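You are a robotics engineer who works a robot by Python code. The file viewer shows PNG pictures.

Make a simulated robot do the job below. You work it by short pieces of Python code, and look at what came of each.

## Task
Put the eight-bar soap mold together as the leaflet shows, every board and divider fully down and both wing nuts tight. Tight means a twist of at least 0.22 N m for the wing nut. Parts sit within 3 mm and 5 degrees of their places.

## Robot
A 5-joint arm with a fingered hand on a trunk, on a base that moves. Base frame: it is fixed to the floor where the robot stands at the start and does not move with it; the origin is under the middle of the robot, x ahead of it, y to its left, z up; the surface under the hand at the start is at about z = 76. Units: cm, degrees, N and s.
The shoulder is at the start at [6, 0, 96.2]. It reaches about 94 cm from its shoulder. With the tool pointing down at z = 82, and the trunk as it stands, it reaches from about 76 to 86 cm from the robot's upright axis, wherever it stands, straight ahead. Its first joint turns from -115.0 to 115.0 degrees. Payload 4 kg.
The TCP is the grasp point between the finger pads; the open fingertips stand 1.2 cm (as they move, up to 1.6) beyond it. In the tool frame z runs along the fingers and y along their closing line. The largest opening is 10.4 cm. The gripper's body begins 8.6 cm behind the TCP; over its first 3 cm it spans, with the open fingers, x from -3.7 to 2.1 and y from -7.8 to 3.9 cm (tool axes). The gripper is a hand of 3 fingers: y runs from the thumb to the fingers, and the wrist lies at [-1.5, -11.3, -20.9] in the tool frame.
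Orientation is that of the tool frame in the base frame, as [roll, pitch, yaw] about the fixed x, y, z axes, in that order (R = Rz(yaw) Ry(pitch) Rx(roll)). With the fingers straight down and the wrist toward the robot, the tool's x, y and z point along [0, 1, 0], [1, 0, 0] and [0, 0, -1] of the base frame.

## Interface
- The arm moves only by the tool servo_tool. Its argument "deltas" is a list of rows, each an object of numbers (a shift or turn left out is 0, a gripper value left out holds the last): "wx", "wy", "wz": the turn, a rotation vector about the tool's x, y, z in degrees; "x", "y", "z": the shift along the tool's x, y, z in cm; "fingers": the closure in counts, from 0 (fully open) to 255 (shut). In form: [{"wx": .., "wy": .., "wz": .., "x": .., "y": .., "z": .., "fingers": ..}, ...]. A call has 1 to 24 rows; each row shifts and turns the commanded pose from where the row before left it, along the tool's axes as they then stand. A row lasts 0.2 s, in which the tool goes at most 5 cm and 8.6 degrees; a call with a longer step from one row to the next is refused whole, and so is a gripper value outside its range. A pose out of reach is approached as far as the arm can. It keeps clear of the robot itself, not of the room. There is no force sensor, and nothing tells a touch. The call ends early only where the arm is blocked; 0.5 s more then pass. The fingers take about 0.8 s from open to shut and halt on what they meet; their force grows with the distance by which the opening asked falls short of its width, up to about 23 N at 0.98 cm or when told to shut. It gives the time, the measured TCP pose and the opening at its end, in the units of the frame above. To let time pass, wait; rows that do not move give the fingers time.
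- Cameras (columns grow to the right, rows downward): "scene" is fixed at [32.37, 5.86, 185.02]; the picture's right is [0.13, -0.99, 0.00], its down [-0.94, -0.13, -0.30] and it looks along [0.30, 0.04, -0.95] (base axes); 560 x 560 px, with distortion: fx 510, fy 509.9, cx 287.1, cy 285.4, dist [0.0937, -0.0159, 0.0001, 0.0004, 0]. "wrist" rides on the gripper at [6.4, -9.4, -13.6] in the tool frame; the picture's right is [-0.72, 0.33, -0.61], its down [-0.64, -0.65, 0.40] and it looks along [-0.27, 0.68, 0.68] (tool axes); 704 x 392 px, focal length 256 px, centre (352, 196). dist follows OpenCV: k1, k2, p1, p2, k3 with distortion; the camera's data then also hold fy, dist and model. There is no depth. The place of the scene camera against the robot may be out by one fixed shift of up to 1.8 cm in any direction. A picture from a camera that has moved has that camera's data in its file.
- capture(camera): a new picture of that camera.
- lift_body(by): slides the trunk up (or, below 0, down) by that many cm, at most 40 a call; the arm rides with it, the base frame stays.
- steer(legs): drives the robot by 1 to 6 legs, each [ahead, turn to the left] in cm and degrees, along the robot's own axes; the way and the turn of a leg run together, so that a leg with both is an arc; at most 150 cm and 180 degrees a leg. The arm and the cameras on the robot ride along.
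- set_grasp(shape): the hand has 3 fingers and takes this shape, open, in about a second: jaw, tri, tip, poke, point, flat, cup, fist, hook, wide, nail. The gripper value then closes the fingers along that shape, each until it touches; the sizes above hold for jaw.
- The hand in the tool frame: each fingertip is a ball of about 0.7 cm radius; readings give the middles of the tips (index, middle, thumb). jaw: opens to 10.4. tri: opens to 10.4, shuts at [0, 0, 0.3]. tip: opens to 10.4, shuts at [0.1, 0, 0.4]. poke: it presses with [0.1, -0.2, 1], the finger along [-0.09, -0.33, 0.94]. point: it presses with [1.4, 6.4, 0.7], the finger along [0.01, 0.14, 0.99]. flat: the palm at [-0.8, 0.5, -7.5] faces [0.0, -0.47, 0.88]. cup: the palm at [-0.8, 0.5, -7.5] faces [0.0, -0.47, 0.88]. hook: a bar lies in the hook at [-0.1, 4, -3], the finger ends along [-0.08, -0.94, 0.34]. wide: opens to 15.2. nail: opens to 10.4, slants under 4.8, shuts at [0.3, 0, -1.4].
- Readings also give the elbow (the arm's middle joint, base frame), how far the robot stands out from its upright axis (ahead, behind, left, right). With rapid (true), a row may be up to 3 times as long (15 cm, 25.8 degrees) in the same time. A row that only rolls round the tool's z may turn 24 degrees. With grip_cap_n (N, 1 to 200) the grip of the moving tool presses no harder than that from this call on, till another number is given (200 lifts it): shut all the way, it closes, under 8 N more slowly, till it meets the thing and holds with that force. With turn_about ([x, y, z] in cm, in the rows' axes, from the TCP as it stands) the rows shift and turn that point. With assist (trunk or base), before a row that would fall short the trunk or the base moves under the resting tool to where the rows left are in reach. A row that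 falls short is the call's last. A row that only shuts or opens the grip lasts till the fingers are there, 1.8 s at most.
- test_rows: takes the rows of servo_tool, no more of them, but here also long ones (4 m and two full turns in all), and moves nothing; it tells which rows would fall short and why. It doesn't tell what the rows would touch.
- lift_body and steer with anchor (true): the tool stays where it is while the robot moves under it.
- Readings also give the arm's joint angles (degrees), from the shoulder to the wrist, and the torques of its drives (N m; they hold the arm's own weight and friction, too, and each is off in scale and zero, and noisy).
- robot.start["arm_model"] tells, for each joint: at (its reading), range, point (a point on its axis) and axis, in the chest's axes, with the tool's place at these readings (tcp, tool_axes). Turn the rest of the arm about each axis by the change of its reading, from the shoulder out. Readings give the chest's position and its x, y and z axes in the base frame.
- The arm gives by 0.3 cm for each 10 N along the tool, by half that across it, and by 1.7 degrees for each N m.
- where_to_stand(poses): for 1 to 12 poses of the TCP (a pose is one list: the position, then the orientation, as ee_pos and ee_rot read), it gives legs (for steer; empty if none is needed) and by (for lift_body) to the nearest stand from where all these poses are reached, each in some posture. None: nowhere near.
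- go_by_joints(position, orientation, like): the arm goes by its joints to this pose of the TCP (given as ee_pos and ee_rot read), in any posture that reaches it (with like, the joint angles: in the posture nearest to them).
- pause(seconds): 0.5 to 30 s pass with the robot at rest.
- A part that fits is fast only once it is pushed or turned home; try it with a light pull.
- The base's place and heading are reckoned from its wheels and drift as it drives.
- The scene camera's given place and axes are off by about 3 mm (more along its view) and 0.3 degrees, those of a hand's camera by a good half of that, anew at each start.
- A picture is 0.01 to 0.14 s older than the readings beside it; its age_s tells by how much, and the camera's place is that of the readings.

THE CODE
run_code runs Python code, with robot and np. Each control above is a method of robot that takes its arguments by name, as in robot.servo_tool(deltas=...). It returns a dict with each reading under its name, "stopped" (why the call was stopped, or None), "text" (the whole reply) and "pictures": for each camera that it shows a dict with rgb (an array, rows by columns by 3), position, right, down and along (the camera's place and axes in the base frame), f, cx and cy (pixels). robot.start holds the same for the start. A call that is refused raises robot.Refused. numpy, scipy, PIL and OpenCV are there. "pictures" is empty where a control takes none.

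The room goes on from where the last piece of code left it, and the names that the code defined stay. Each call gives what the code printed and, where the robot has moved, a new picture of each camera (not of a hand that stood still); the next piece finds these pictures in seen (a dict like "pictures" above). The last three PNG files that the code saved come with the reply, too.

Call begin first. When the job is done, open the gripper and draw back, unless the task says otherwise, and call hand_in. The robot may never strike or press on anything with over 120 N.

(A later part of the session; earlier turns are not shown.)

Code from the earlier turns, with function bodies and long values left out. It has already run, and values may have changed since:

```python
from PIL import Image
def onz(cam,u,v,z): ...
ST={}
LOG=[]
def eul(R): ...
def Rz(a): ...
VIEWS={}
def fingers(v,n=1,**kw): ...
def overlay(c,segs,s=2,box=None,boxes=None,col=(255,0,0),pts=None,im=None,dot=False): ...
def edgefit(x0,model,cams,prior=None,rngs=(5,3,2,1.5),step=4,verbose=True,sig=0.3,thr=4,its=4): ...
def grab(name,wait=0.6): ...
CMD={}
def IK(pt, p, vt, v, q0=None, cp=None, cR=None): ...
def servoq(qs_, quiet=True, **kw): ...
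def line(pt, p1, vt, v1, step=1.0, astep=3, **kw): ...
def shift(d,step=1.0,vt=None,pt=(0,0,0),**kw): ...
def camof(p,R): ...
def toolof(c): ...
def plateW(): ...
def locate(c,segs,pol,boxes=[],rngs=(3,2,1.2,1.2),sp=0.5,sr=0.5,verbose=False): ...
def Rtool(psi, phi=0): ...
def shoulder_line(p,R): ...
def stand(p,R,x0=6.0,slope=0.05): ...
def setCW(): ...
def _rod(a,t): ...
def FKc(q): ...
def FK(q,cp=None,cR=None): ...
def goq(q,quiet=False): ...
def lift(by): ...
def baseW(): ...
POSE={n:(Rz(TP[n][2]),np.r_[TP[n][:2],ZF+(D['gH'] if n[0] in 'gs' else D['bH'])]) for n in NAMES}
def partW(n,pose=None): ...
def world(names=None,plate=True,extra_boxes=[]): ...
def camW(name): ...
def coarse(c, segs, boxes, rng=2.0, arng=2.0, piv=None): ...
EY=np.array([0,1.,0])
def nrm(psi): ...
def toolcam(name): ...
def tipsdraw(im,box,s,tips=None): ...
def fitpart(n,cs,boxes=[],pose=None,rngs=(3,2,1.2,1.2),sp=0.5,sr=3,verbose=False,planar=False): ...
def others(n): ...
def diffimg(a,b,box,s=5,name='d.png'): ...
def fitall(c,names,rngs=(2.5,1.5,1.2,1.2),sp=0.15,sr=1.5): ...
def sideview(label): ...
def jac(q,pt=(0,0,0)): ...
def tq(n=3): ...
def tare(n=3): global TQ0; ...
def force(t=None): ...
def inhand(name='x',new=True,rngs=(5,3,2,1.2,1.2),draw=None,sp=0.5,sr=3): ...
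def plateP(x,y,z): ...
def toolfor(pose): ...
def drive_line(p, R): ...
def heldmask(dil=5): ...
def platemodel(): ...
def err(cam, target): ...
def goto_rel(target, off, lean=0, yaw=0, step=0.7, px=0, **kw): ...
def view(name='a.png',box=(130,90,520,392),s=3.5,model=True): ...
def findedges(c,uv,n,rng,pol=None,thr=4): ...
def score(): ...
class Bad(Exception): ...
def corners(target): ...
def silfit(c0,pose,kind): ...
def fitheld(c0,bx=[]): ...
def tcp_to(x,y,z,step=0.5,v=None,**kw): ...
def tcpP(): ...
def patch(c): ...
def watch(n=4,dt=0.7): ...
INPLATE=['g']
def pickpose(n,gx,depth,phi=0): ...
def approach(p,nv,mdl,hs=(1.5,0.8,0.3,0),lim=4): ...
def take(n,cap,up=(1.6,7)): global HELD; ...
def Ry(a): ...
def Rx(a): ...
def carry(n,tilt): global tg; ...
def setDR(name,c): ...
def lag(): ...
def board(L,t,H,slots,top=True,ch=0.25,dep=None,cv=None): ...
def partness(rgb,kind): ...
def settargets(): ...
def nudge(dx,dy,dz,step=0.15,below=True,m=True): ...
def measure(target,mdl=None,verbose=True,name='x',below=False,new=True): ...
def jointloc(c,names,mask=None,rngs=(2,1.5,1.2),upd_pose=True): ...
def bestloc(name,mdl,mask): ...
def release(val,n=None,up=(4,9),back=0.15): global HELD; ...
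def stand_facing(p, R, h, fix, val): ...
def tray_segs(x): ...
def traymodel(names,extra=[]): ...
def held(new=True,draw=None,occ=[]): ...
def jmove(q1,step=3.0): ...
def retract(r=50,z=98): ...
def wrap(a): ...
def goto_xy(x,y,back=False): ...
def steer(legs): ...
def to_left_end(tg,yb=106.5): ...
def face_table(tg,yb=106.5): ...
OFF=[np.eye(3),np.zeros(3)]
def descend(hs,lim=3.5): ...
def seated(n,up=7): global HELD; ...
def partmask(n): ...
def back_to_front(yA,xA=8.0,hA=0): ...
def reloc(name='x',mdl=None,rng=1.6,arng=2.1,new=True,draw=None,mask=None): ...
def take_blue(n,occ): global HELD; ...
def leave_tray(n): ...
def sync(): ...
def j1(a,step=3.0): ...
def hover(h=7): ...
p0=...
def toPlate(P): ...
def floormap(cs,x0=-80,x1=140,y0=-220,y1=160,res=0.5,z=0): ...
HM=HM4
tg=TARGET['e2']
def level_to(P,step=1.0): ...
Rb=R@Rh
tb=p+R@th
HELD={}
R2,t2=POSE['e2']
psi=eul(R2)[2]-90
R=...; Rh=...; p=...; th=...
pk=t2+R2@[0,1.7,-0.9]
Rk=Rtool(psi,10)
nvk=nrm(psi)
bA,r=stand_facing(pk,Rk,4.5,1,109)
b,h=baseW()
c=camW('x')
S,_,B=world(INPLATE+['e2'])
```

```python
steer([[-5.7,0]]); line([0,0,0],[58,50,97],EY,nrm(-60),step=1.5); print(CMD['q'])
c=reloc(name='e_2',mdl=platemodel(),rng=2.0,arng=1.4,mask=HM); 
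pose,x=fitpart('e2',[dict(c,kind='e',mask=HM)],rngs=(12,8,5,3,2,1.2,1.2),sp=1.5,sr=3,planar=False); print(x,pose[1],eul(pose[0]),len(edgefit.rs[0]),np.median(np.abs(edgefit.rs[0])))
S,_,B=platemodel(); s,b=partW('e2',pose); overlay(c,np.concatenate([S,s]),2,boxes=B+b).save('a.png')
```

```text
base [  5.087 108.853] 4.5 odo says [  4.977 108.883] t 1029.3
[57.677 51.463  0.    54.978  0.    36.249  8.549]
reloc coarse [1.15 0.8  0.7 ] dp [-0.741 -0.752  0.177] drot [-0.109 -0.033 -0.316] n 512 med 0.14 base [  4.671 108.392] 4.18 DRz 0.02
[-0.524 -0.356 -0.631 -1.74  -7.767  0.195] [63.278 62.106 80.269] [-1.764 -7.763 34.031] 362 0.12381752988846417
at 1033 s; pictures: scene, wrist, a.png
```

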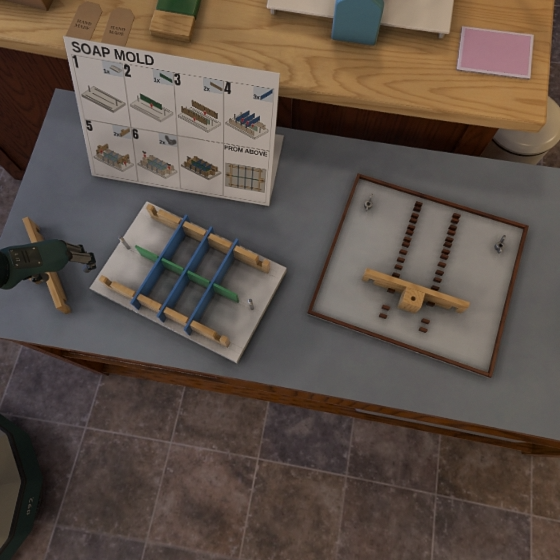

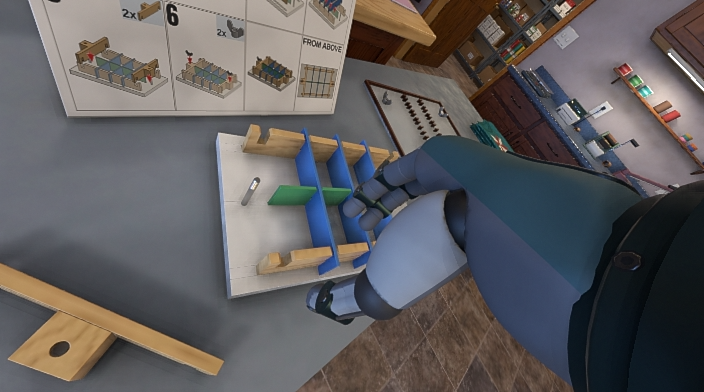

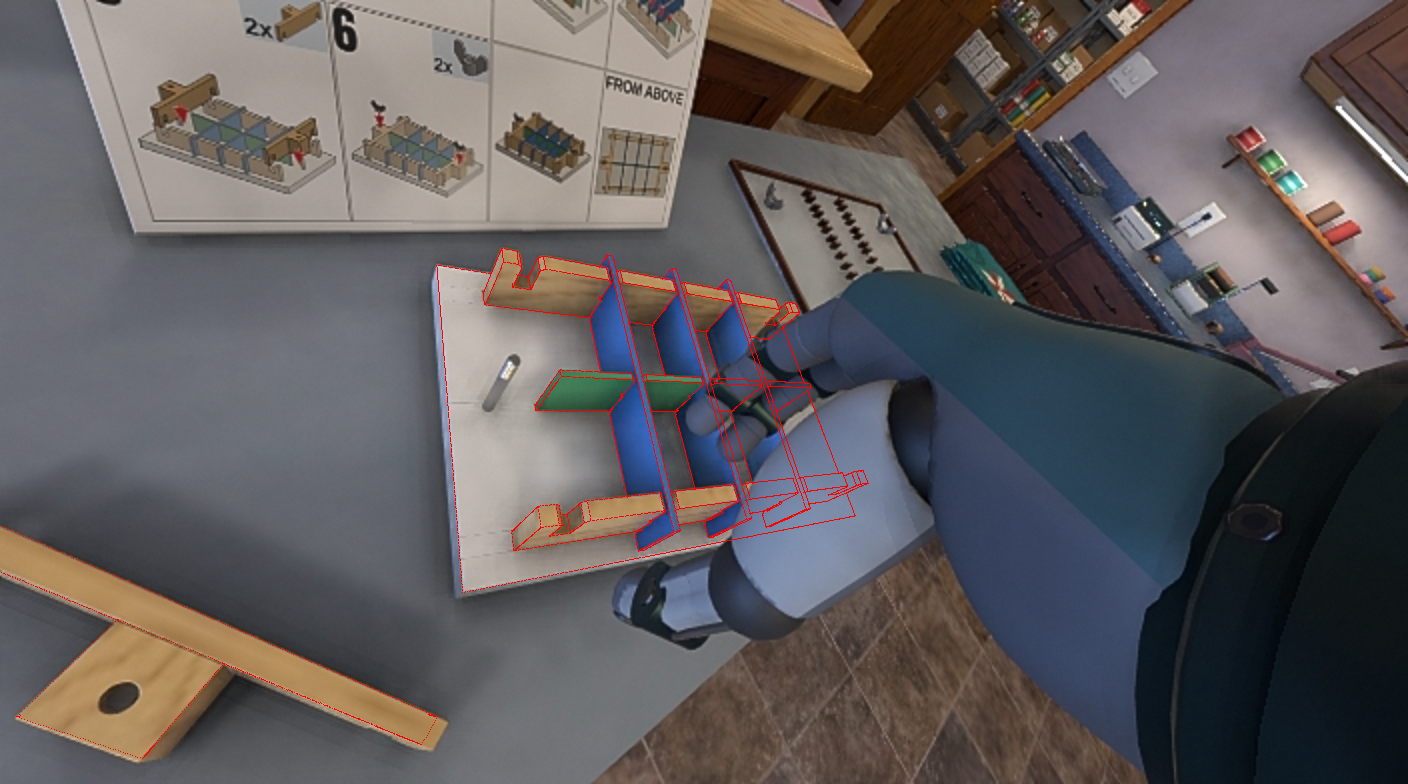

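```python
VIEWS['e_2']['loc']=c
line([0,0,0],pk+[-3,-1,12],EY,nvk,step=1.5)
c3=reloc(name='e_3',mdl=platemodel(),rng=0.4,arng=0.0,mask=HM)
p0=(R2,t2+[-0.3,-0.6,0])
pose,x=fitpart('e2',[dict(c3,kind='e',mask=HM)],pose=p0,rngs=(8,5,3,2,1.2,1.2),sp=1.5,sr=3,planar=True); print(x,pose[1],eul(pose[0]),len(edgefit.rs[0]),np.median(np.abs(edgefit.rs[0])))
pose2,x=fitpart('e2',[dict(c3,kind='e',mask=HM),dict(c,kind='e',mask=HM)],pose=pose,sp=0.5,sr=1); print(x,pose2[1],eul(pose2[0]),[np.median(np.abs(r)) for r in edgefit.rs])
S,_,B=platemodel(); s,b=partW('e2',pose); overlay(c3,np.concatenate([S,s]),2,boxes=B+b).save('a.png')
```

```text
Traceback (most recent call last):
  File "code128", line 3, in <module>
    c3=reloc(name='e_3',mdl=platemodel(),rng=0.4,arng=0.0,mask=HM)
  File "code88", line 15, in reloc
    if len(r)<200 or np.median(np.abs(r))>0.3: overlay(c,segs,2,boxes=boxes).save('bad.png'); raise Bad('reloc %d %.2f'%(len(r),np.median(np.abs(r))))
                                                                                              ^^^^^^^^^^^^^^^^^^^^^^^^^^^^^^^^^^^^^^^^^^^^^^^^^^^^^^^^
Bad: reloc 131 0.08
at 1036 s; pictures: scene, wrist, bad.png
```

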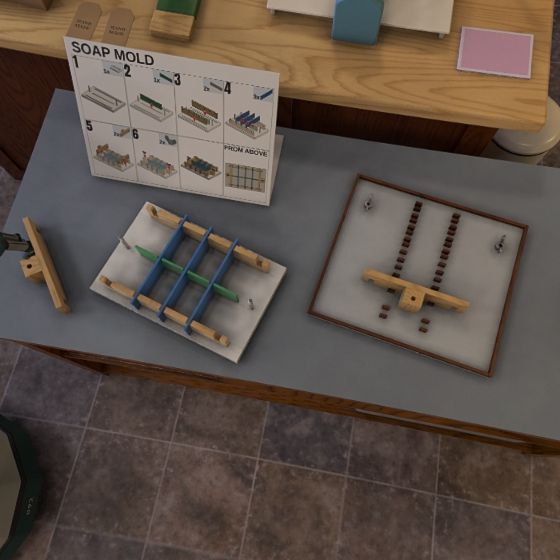

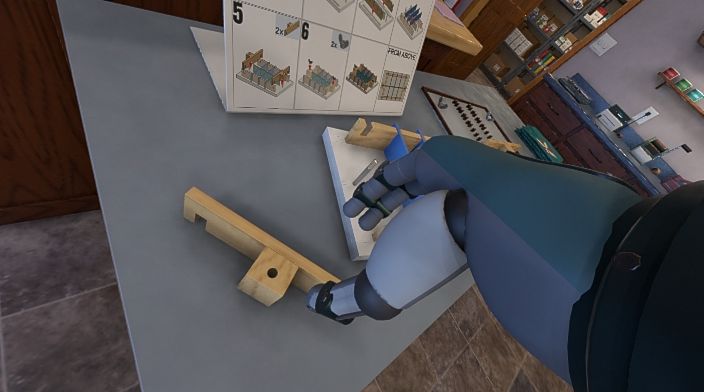

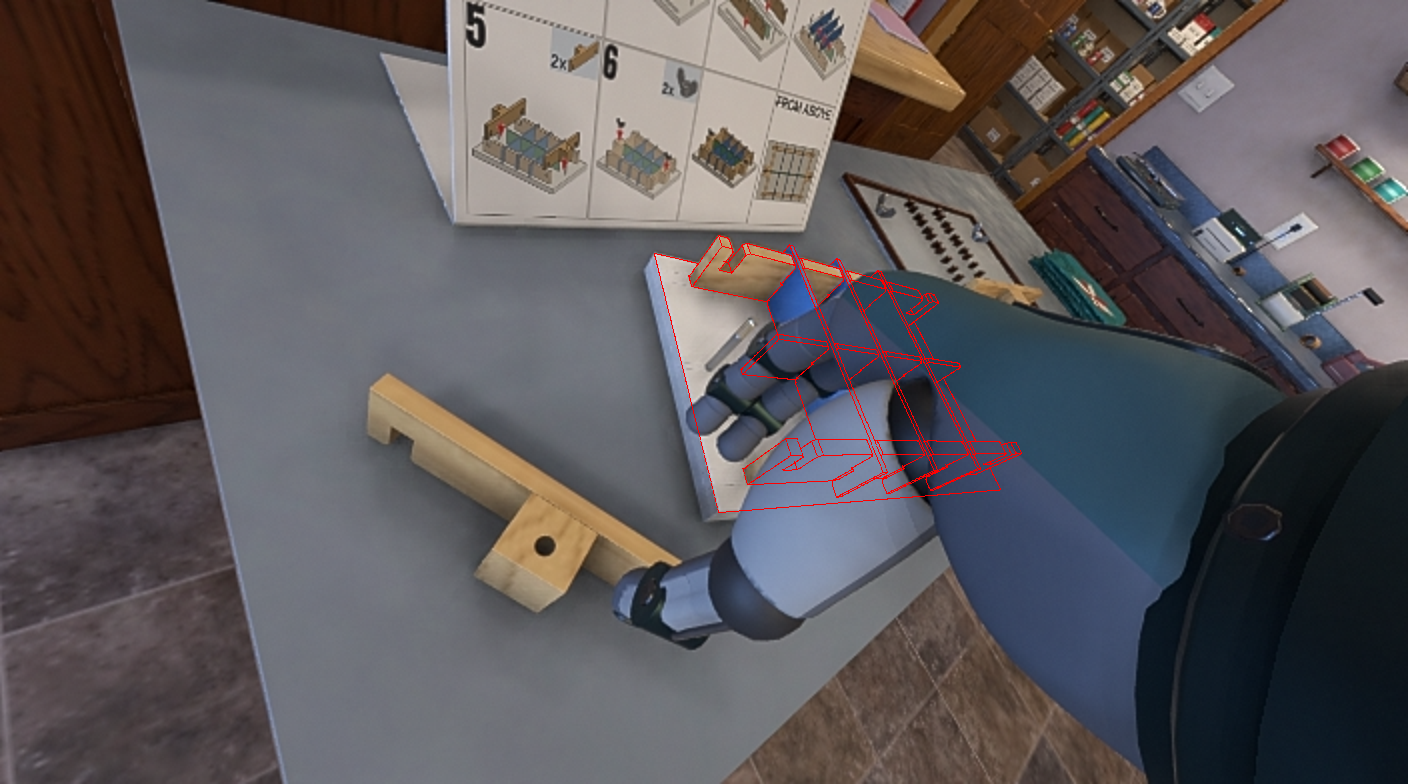

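```python
c3=camW('e_3')
p0=(R2,t2+[-0.3,-0.6,0])
pose,x=fitpart('e2',[dict(c3,kind='e',mask=HM)],pose=p0,rngs=(8,5,3,2,1.2,1.2),sp=1.5,sr=3,planar=True); print(x,pose[1],eul(pose[0]),len(edgefit.rs[0]),np.median(np.abs(edgefit.rs[0])))
pose2,x=fitpart('e2',[dict(c3,kind='e',mask=HM),dict(c,kind='e',mask=HM)],pose=pose,sp=0.5,sr=1); print(x,pose2[1],eul(pose2[0]),[np.median(np.abs(r)) for r in edgefit.rs])
S,_,B=platemodel(); s,b=partW('e2',pose); overlay(c3,np.concatenate([S,s]),2,boxes=B+b).save('a.png')
```

```text
[-0.052  0.07  -0.008 -0.058  0.01  -0.195] [63.134 62.122 80.892] [-0.058  0.01  33.521] 199 0.08930482299255998
[-0.005 -0.051 -0.104 -0.112  0.092 -0.063] [63.159 62.077 80.788] [-0.17   0.101 33.458] [np.float64(0.08303840845410236), np.float64(0.12641989676294577)]
at 1036 s; pictures: a.png
```

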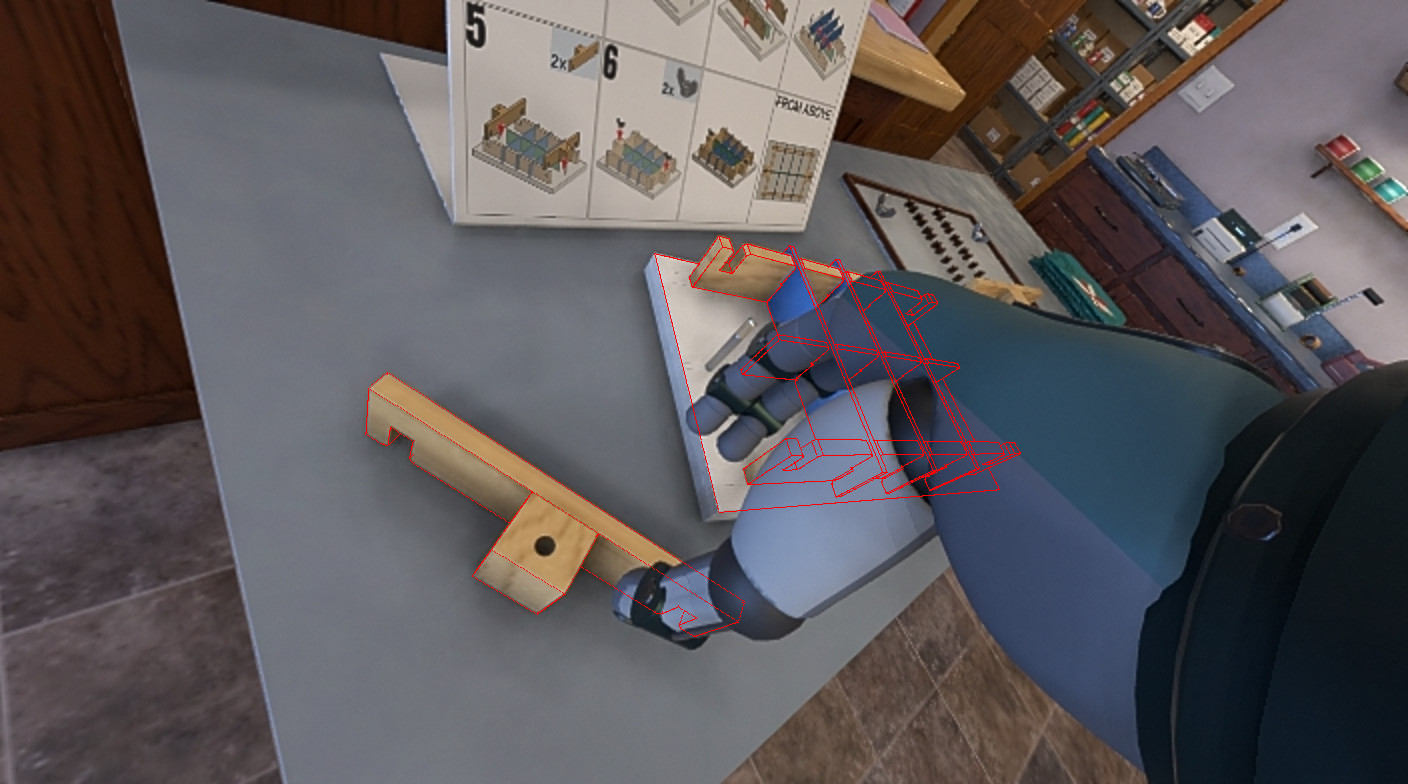

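```python
POSE['e2']=(Rz(33.5),np.array([63.15,62.09,80.82])); R2,t2=POSE['e2']; psi=33.5-90; nvk=nrm(psi)
pk=t2+R2@[0,1.7,-0.9]; fingers(105,2); print(ST['w'])
def lookpart(n,occ=[]):
    grab('x'); c=dict(camW('x'),kind=n[0],mask=HM); p,R=FK(CMD['q']); c=dict(c,**{k:v for k,v in camof(p,R).items() if k in('position','right','down','along')})
    pose,x=fitpart(n,[c],occ,rngs=(4,3,2,1.2,1.2),sp=0.4,sr=1); Rb,tb=pose
    print('part moved',x.round(2),len(edgefit.rs[0]),'med %.2f'%np.median(np.abs(edgefit.rs[0])),'TCP',(Rb.T@(p-tb)).round(2),'tips',[(Rb.T@(p+R@np.array(t)-tb)).round(2) for t in ST['tips']],'tool z,y',(Rb.T@R[:,2]).round(3),(Rb.T@R[:,1]).round(3))
    s,b=partW(n,pose); overlay(c,s,3,box=(110,50,560,392),boxes=b+occ,dot=True).save('a.png'); return pose
line([0,0,0],pk+[0,0,3.5],EY,nvk,step=1.2); pose=lookpart('e2')
```

```text
6.1
part moved [-0.   -0.07  0.05 -0.    0.    0.01] 5 med 0.10 TCP [0.   1.77 2.55] tips [array([ 0.65, -1.9 ,  2.28]), array([-1.04, -2.  ,  1.98]), array([0.01, 5.57, 2.29])] tool z,y [ 0.176  0.    -0.984] [-0. -1. -0.]
at 1040 s; pictures: scene, wrist, a.png
```

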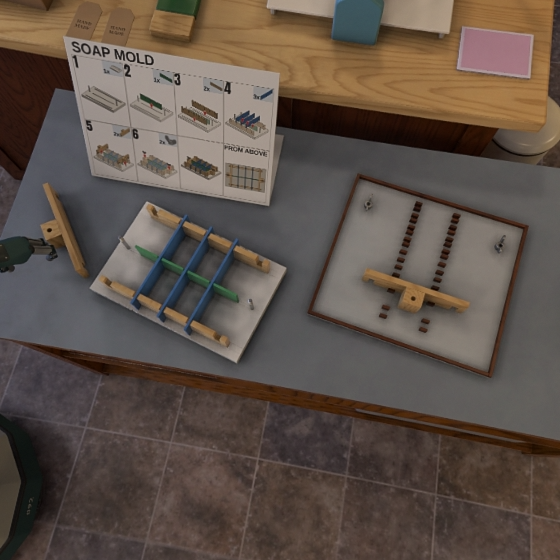

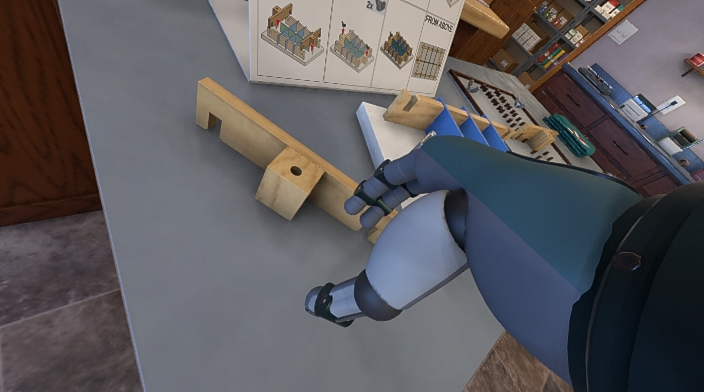

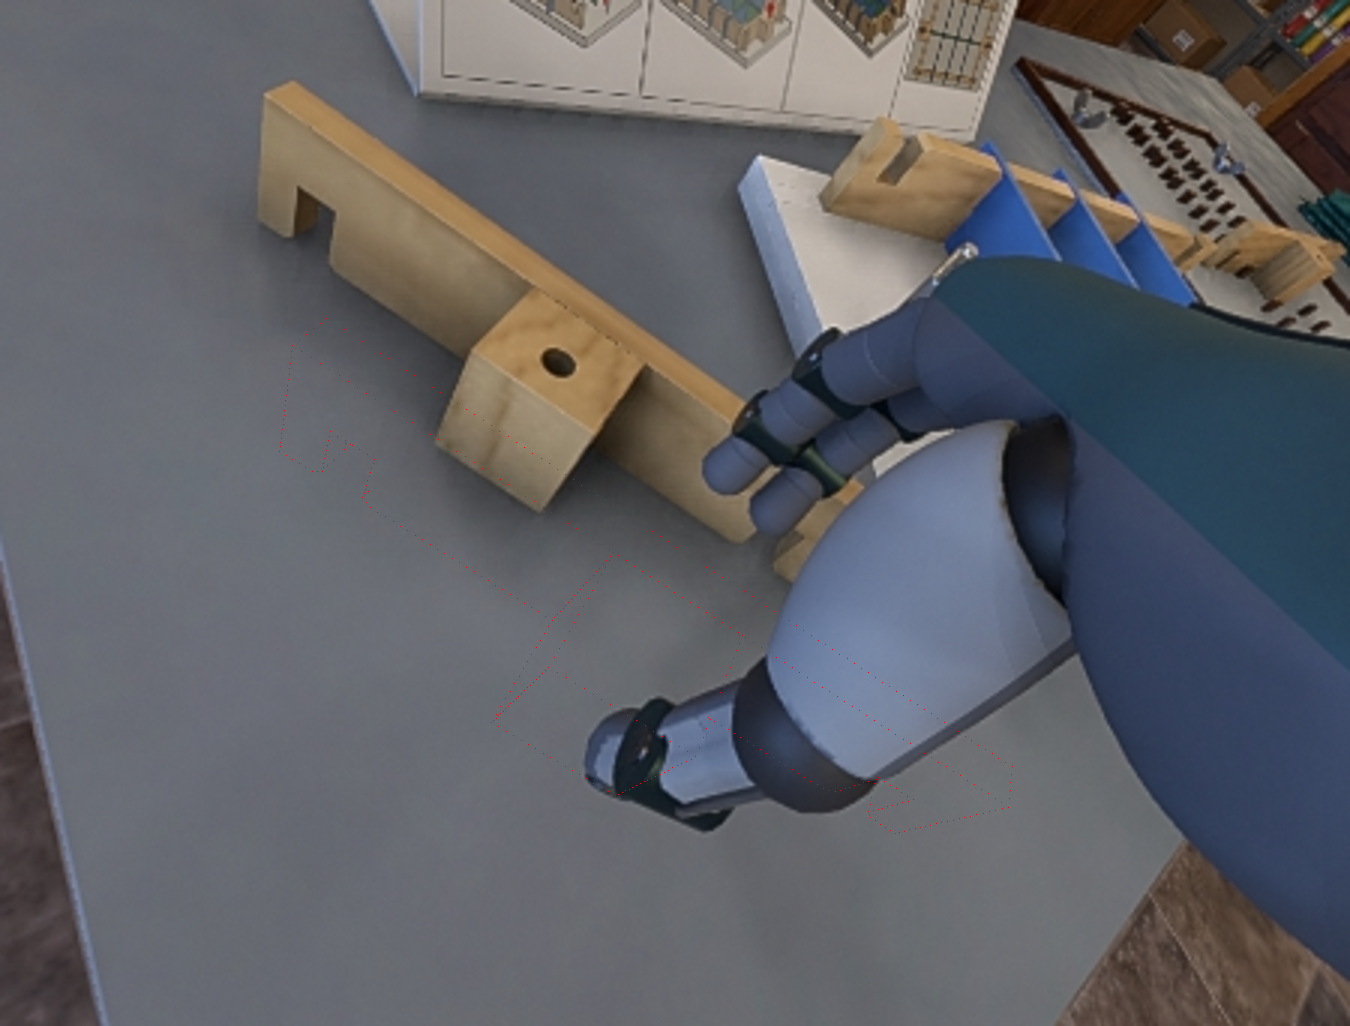

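```python
for L in LOG[-9:]: print(L['p'],L['q'],L['w'],L['tq'],L['cp'])
c=dict(camW('x'),kind='e',mask=HM)
# corners of the top in the 3x crop
def px(u,v): return (110+(u+0.5)/3-0.5,50+(v+0.5)/3-0.5)
for nme,(u,v) in dict(endA=(293,81),endB=(263,95),lug1=(470,350),lug2=(595,430),lug3=(537,288),lug4=(648,367),hole=(558,362)).items():
    print(nme,onz(c,*px(u,v),80.82))
```

```text
[56.55 74.77 94.85] [ 51.8  19.5   0.  113.2   0.    9.7  11.2] 5.56 [  0.12 -15.12   0.14  -6.51   0.01  -0.6   -0.08] [  9.8  111.73 105.96]
[50.73 74.19 94.8 ] [ 51.8  19.5   0.  113.2   0.    9.7  11.2] 5.56 [ -0.06 -15.33   0.17  -6.39   0.01  -0.64  -0.03] [  4.03 111.08 106.09]
[59.42 54.34 97.05] [57.6 51.4  0.  54.8  0.  36.4  8.3] 5.56 [  0.04 -24.58   0.25  -7.47   0.02  -0.62  -0.07] [  4.24 111.11 105.91]
[59.42 54.37 97.06] [57.6 51.3  0.  55.1  0.  36.1  8.3] 5.56 [  0.15 -24.3    0.18  -7.37   0.02  -0.64  -0.05] [  4.24 111.12 105.91]
[61.08 68.32 91.94] [49.2 38.2  0.  87.8  0.  16.1 14.2] 5.56 [ -0.3  -20.66   0.18  -7.09  -0.01  -0.59  -0.02] [  4.23 111.11 105.91]
[61.17 68.29 91.94] [49.2 38.3  0.  87.8  0.  16.  14.1] 5.56 [  0.24 -20.64   0.29  -6.91   0.02  -0.58  -0.05] [  4.24 111.12 105.91]
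[61.17 68.29 91.94] [49.2 38.3  0.  87.8  0.  16.  14.1] 6.1 [  0.1  -20.49   0.16  -6.87   0.03  -0.6   -0.06] [  4.24 111.12 105.91]
[63.69 68.96 83.42] [47.4 49.   0.  84.5  0.   8.2 16.4] 6.11 [ -0.01 -22.43   0.25  -6.28   0.03  -0.65  -0.06] [  4.24 111.12 105.91]
[63.68 68.96 83.44] [47.4 49.   0.  84.6  0.   8.2 16.4] 6.11 [  0.14 -22.33   0.16  -6.44   0.02  -0.61  -0.06] [  4.24 111.12 105.91]
endA [81.271 65.806 80.82 ]
endB [80.614 66.797 80.82 ]
lug1 [71.162 64.721 80.82 ]
lug2 [67.941 62.461 80.82 ]
lug3 [72.909 61.828 80.82 ]
lug4 [69.508 59.669 80.82 ]
hole [70.282 62.446 80.82 ]
at 1040 s; pictures: none, as the robot has not moved
```

```python
POSE['e2']=(Rz(33),np.array([71.55,60.25,80.82]))
pose,x=fitpart('e2',[c],rngs=(8,5,3,2,1.2,1.2),sp=1.5,sr=3,planar=True); print(x,pose[1],eul(pose[0]),len(edgefit.rs[0]),np.median(np.abs(edgefit.rs[0])))
POSE['e2']=(Rz(eul(pose[0])[2]),np.r_[pose[1][:2],80.82])
S,_,B=traymodel(['e1','e2']); overlay(c,S,3,box=(150,30,600,300),boxes=B,dot=True).save('a.png')
R2,t2=POSE['e2']; psi=eul(R2)[2]-90; nvk=nrm(psi); pk=t2+R2@[0,1.7,-0.9]
q=IK([0,0,0],pk,EY,nvk,CMD['q']); p,R=FK(q); print(q,IK.err,R2.T@R[:,2])
Rh,th=R.T@R2,R.T@(t2-p); Rt=tg[0]@Rh.T; pt=tg[1]-Rt@th; print(stand_facing(pt,Rt,-90,1,106.5))
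Image.fromarray(seen['scene']['rgb']).resize((1400,1400),Image.BICUBIC).crop((0,350,1400,1000)).save('b.png')
```

```text
[ 0.103 -0.04  -0.014 -0.069  0.006 -0.257] [71.658 60.273 80.806] [-0.069  0.006 32.743] 248 0.09321385122282705
[44.319 65.011  0.    59.738  0.    16.221 21.625] 4.1346493934407846e-14 [ 0.232 -0.    -0.973]
(array([ 68.35, 106.5 ]), np.float64(47.07842505564104))
at 1040 s; pictures: a.png, b.png
```

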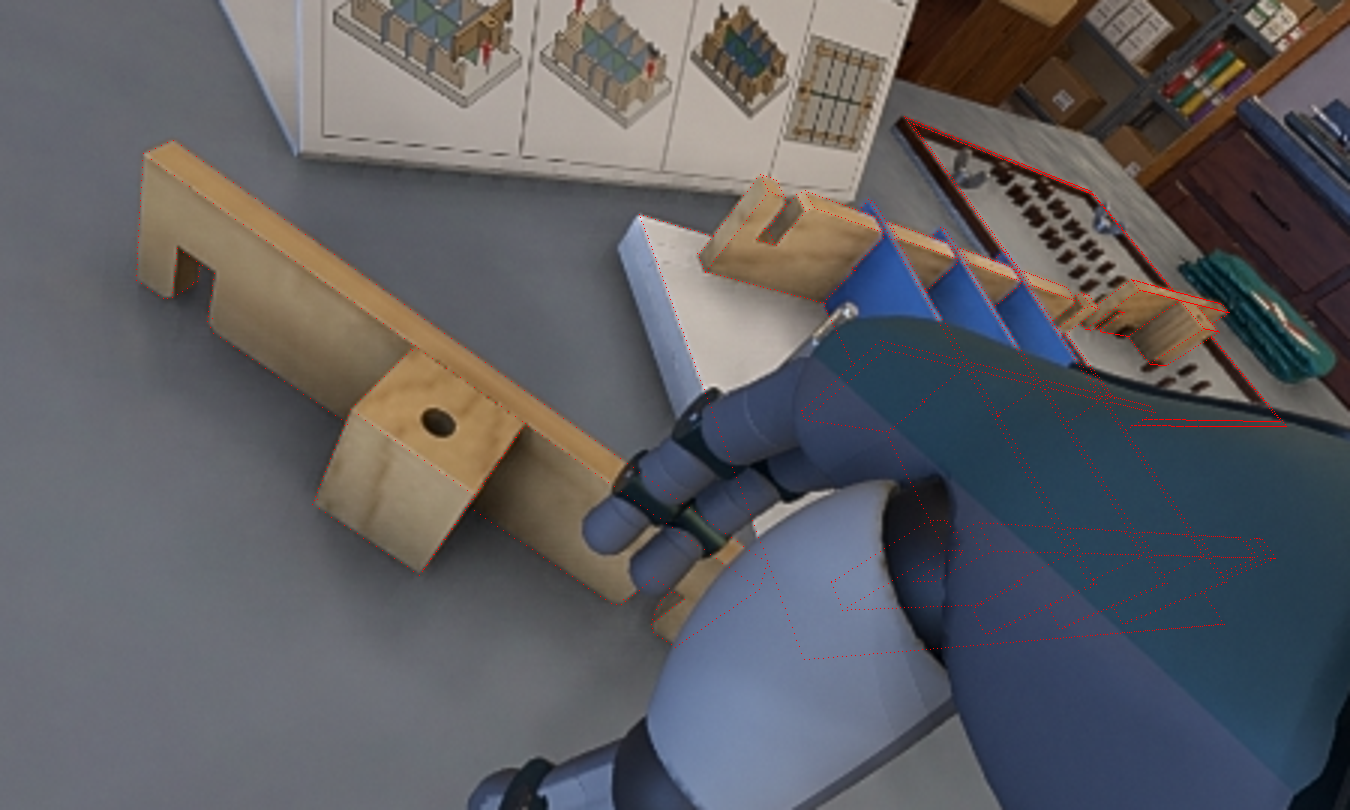

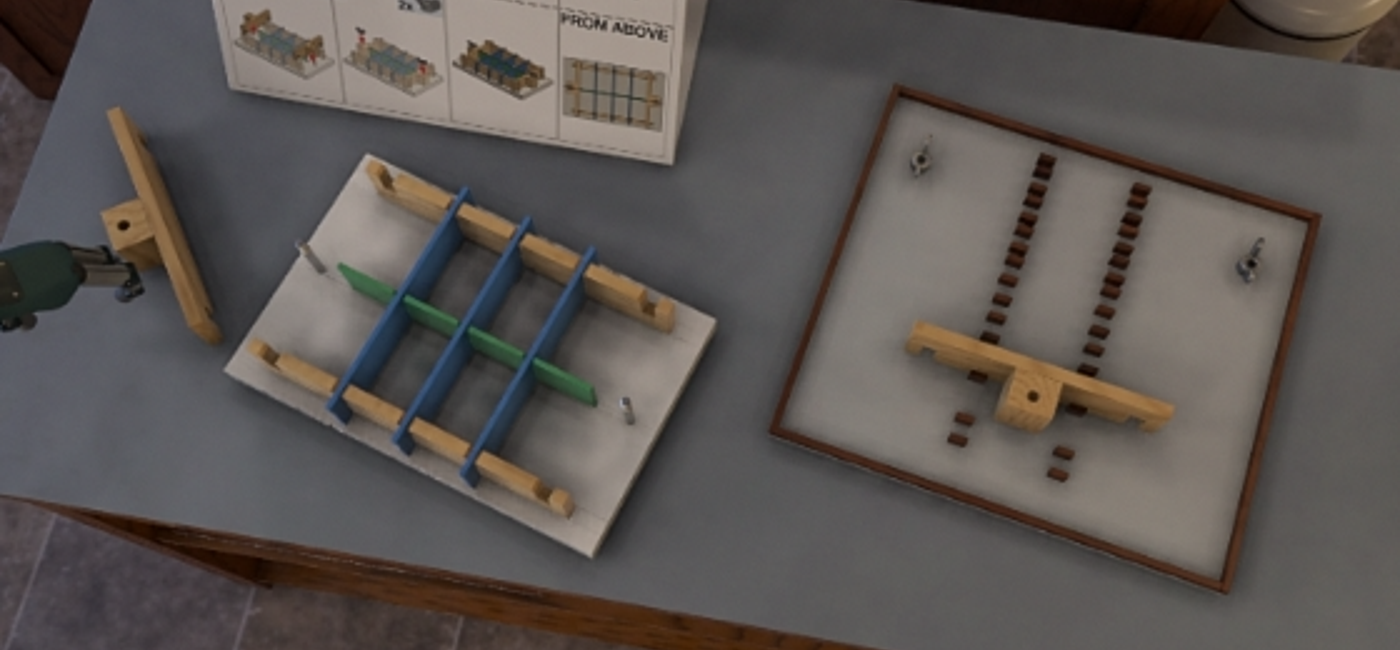

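```python
shift([0,0,3],vt=EY); line([0,0,0],pk+[0,0,6.5],EY,nvk,step=1.2); pose=lookpart('e2')
assert len(edgefit.rs[0])>100
line([0,0,0],pk+[0,0,3.5],EY,nvk,step=0.8); pose=lookpart('e2')
```

```text
part moved [-0.02 -0.13  0.06 -0.66  0.16  0.26] 199 med 0.07 TCP [0.01 1.77 5.56] tips [array([ 0.66, -1.9 ,  5.28]), array([-1.  , -1.99,  4.88]), array([0.05, 5.57, 5.34])] tool z,y [ 0.235  0.01  -0.972] [-0.005 -1.    -0.012]
part moved [-0.01 -0.11  0.12 -0.79  0.1   0.26] 240 med 0.10 TCP [0.01 1.78 2.51] tips [array([ 0.66, -1.89,  2.23]), array([-1.01, -1.98,  1.82]), array([0.05, 5.58, 2.3 ])] tool z,y [ 0.234  0.012 -0.972] [-0.004 -1.    -0.014]
at 1045 s; pictures: scene, wrist, a.png
```

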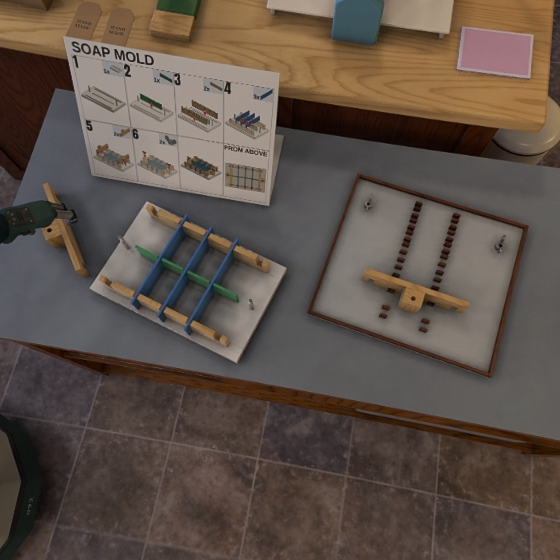

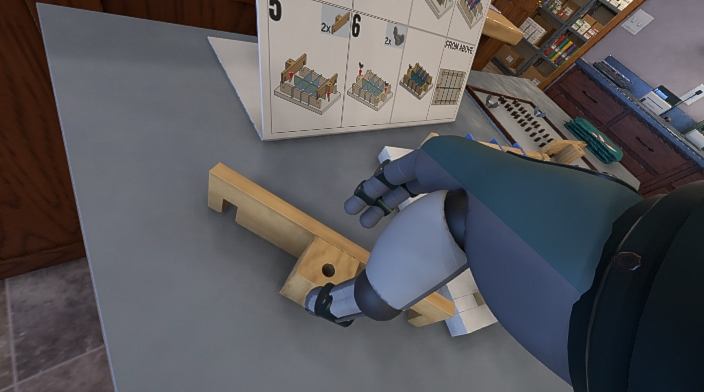

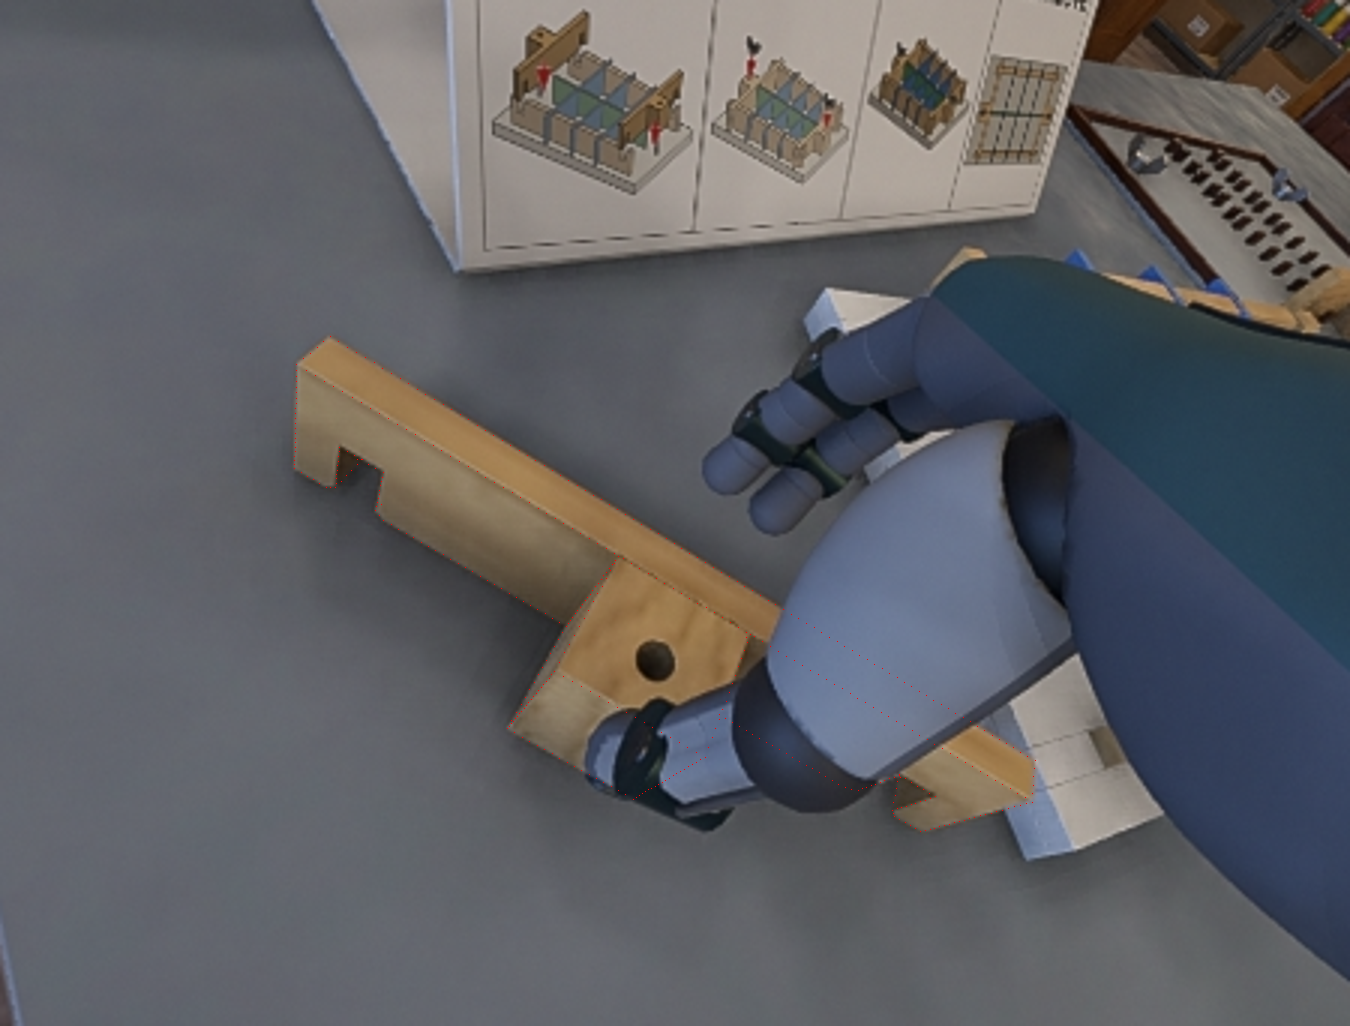

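```python
pk=pk+R2@[0,-0.08,0.05]; line([0,0,0],pk+[0,0,2.6],EY,nvk,step=0.5); tare(2)
for h in (1.6,0.8,0):
    line([0,0,0],pk+[0,0,h],EY,nvk,step=0.4); F=force(tq(1)); print(h,F); assert np.linalg.norm(F)<3.5
pose=lookpart('e2'); assert len(edgefit.rs[0])>100
fingers(255,3,grip_cap_n=13); print('w',ST['w'],ST['tips'].tolist(),force(tq(1)))
pp,RR=FK(CMD['q']); HELD=dict(n='e2',pose=(RR.T@pose[0],RR.T@(pose[1]-pp))); held()
shift([0,0,0.6],vt=EY,step=0.3); held(); shift([0,0,1.2],vt=EY,step=0.4); held(draw='a.png'); print(force(tq(1)))
def tipsin(): Rh,th=HELD['pose']; print('tips on part',[(Rh.T@(np.array(t)-th)).round(2) for t in ST['tips']])
tipsin()
```

```text
1.6 [ 0.011 -0.088 -0.057]
0.8 [ 0.002 -0.19  -0.206]
0 [ 0.151 -0.249 -0.286]
part moved [ 0.03 -0.08  0.13 -0.56  0.39  0.4 ] 250 med 0.14 TCP [-0.01  1.71 -0.97] tips [array([ 0.62, -1.96, -1.23]), array([-1.04, -2.05, -1.64]), array([ 0.03,  5.51, -1.19])] tool z,y [ 0.239  0.008 -0.971] [-0.007 -1.    -0.01 ]
w 4.09 [[0.63, 2.63, 0.39], [-1.12, 2.62, 0.41], [0.02, -3.01, 0.26]] [ 0.149 -0.119 -1.354]
held slip [-0.01  0.05  0.05  0.12 -0.02 -0.04] t [ 0.257  1.652 -1.   ] lean,tilt,yaw [-0.44  0.37 33.11] n 244 med 0.14 w 4.04
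held slip [-0.01  0.    0.01  0.01 -0.52  0.05] t [ 0.248  1.648 -1.009] lean,tilt,yaw [-0.43 -0.15 33.16] n 248 med 0.13 w 4.04
held slip [-0.01 -0.01 -0.02 -0.01 -0.09 -0.  ] t [ 0.239  1.656 -0.994] lean,tilt,yaw [-0.44 -0.24 33.15] n 265 med 0.16 w 4.04
[ 0.014 -0.154 -1.412]
tips on part [array([ 0.69, -0.97, -1.27]), array([-1.11, -0.9 , -1.74]), array([ 0.11,  4.68, -1.23])]
at 1058 s; pictures: scene, wrist, a.png
```

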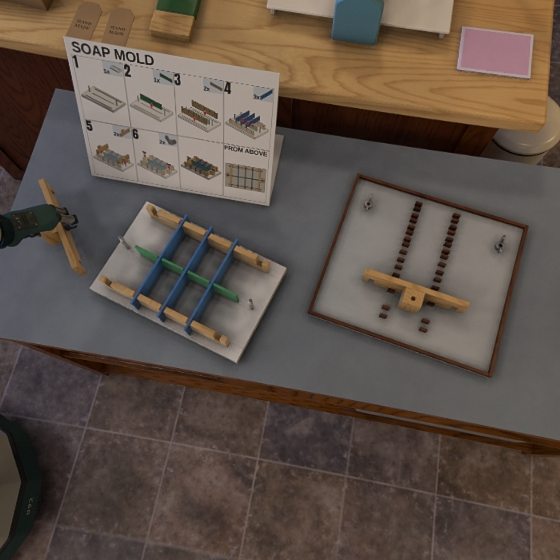

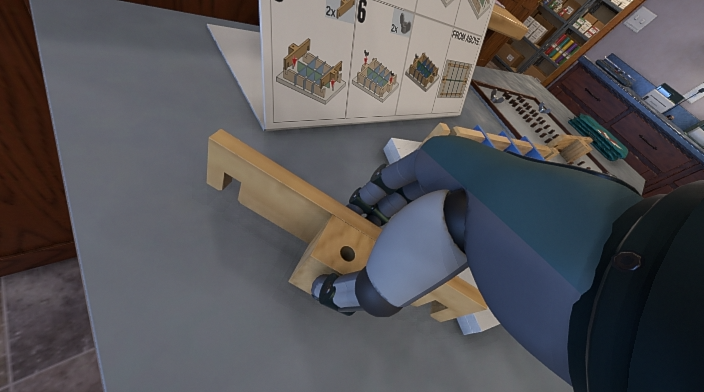

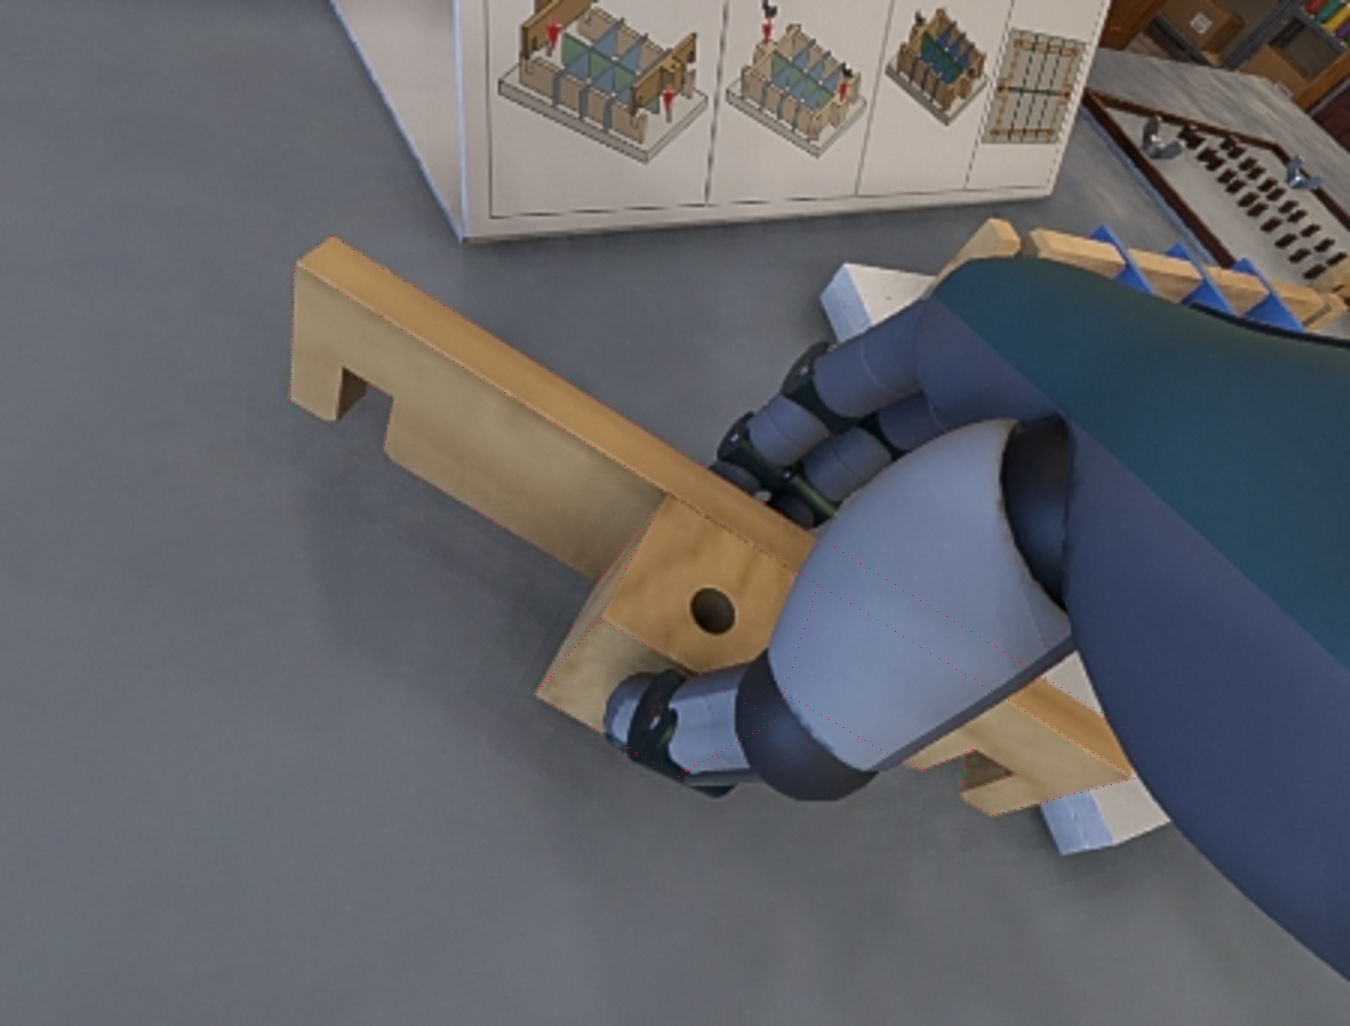

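```python
shift([0,0,9],vt=EY,step=1); del POSE['e2']; retract(); held(); tipsin(); j1(97); held()
bB,r=stand_facing(*toolfor(tg),-90,1,109); print(bB,r)
b,h=baseW(); steer([[(bB[0]-5-b[0])/np.cos(np.radians(h)),0]]); held(); tipsin()
c=reloc(new=False,mdl=traymodel(['e1']),mask=heldmask(),rng=2.4,arng=2.1,draw='a.png'); print(stand_facing(*toolfor(tg),-90,1,109))
```

```text
held slip [-0.02  0.   -0.04  0.4  -1.46 -0.67] t [ 0.209  1.655 -0.958] lean,tilt,yaw [-0.03 -1.71 31.42] n 295 med 0.17 w 3.91
tips on part [array([ 0.69, -0.97, -1.24]), array([-1.01, -0.9 , -1.67]), array([ 0.04,  4.67, -1.23])]
held slip [-0.04 -0.01 -0.03  0.22  1.3  -0.28] t [ 0.168  1.664 -0.94 ] lean,tilt,yaw [  0.12  -0.42 -20.35] n 305 med 0.11 w 3.97
[ 68.527 109.   ] 49.640432664128
base [ 63.527 112.697] 4.18 odo says [ 63.888 112.833] t 1074.8
held slip [ 0.05  0.01  0.   -0.07 -0.12  0.51] t [ 0.221  1.658 -0.93 ] lean,tilt,yaw [  0.04  -0.55 -19.84] n 238 med 0.13 w 3.95
tips on part [array([ 0.57, -0.91, -1.14]), array([-0.99, -0.96, -1.53]), array([-0.02,  4.62, -1.2 ])]
reloc coarse [-0.05 -0.6   0.5 ] dp [ 0.521  0.011 -0.013] drot [ 0.036 -0.047 -0.527] n 685 med 0.193 base [ 64.504 112.764] 3.66 DRz -0.06
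(array([ 69.124, 109.   ]), np.float64(49.66031279407697))
at 1075 s; pictures: scene, wrist, a.png
```

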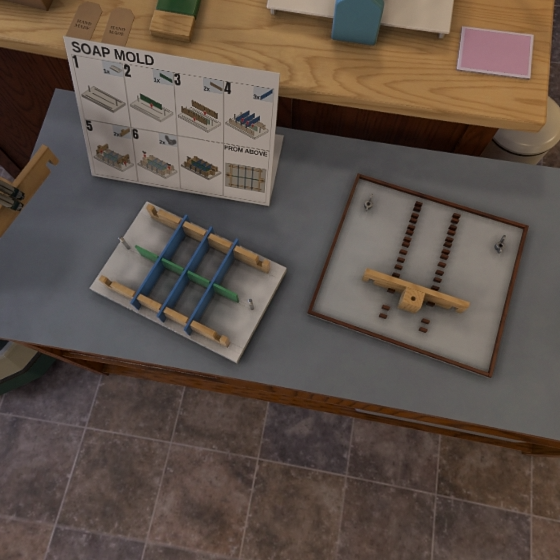

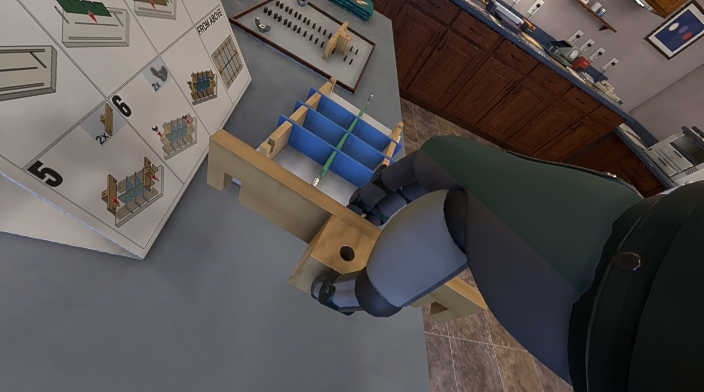

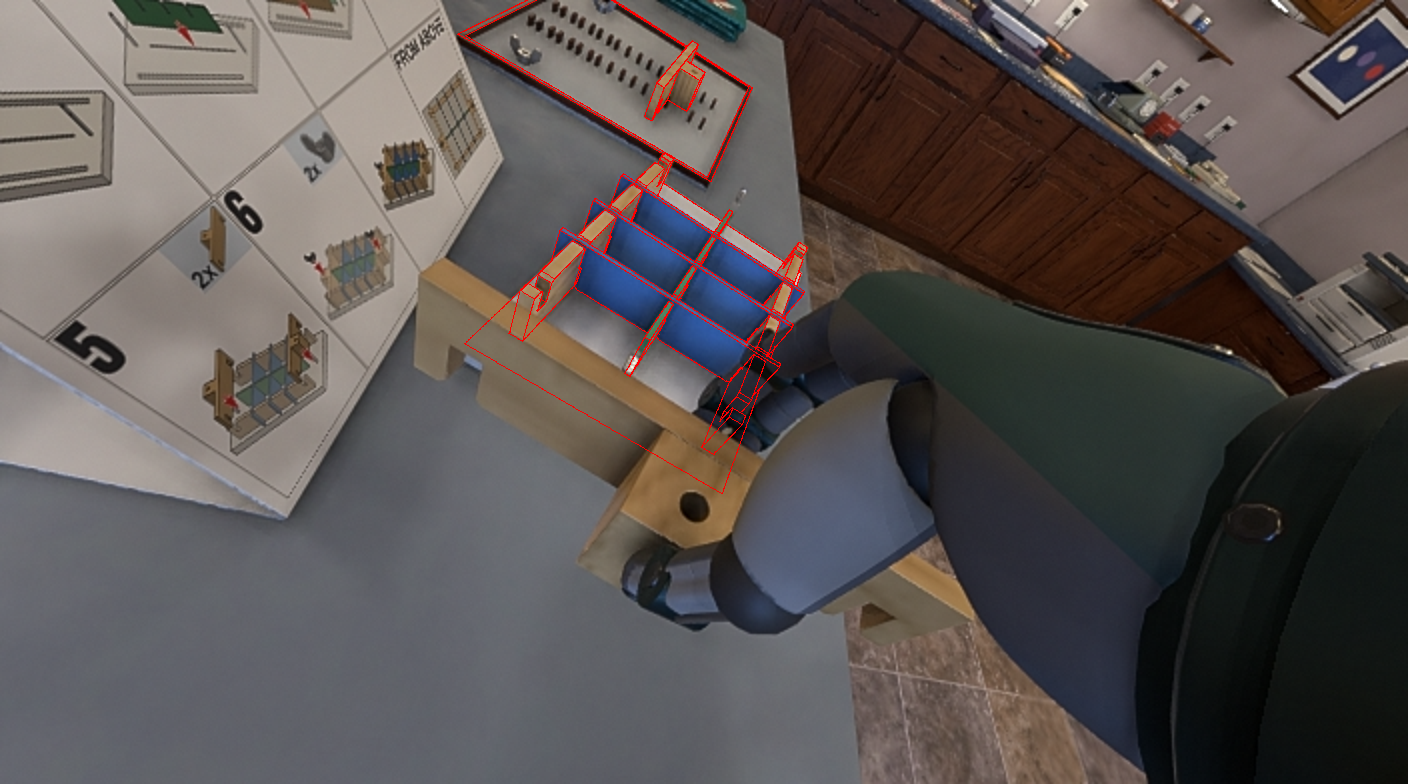

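```python
d,r=drive_line(*toolfor(tg)); print(d,r)
if abs(d)>0.3: steer([[d,0]])
Rh,th=HELD['pose']; OFF[:]=[np.eye(3),np.zeros(3)]
line(th,tg[1]+[0,0,11],Rh[:,1],tg[0][:,1],step=1.2); print(CMD['q'])
held(); c=reloc(new=False,mdl=platemodel(),mask=heldmask(),rng=0.8,arng=0.7)
measure(tg,new=False); corners(tg); print(drive_line(*toolfor(tg))); view()
```

```text
-0.9060099670843426 59.76008166390384
base [ 63.6   112.706] 3.66 odo says [ 63.501 112.614] t 1076.1
[96.291 38.205  0.    86.011  0.    16.8   20.745]
held slip [ 0.01  0.    0.   -0.19  0.14 -0.17] t [ 0.229  1.655 -0.929] lean,tilt,yaw [ -0.19   0.15 -19.27] n 300 med 0.12 w 3.95
reloc coarse [-0.    0.25 -0.2 ] dp [0.162 0.026 0.074] drot [ 0.075 -0.216 -0.092] n 421 med 0.098 base [ 63.871 112.741] 3.56 DRz 0.09
bottom [ 0.152  0.077 11.08 ] rot [-0.055 -0.011 -0.274] | slip [ 0.   -0.   -0.   -0.    0.01 -0.01] n 300 425 med 0.12 0.09 tool d [0.   0.   0.01]
   corners +x [ 0.152  0.024 11.082]  -x [ 0.152  0.13  11.078]
(np.float64(-0.7977087308297095), np.float64(59.7534462184291))
at 1080 s; pictures: scene, wrist, a.png
```

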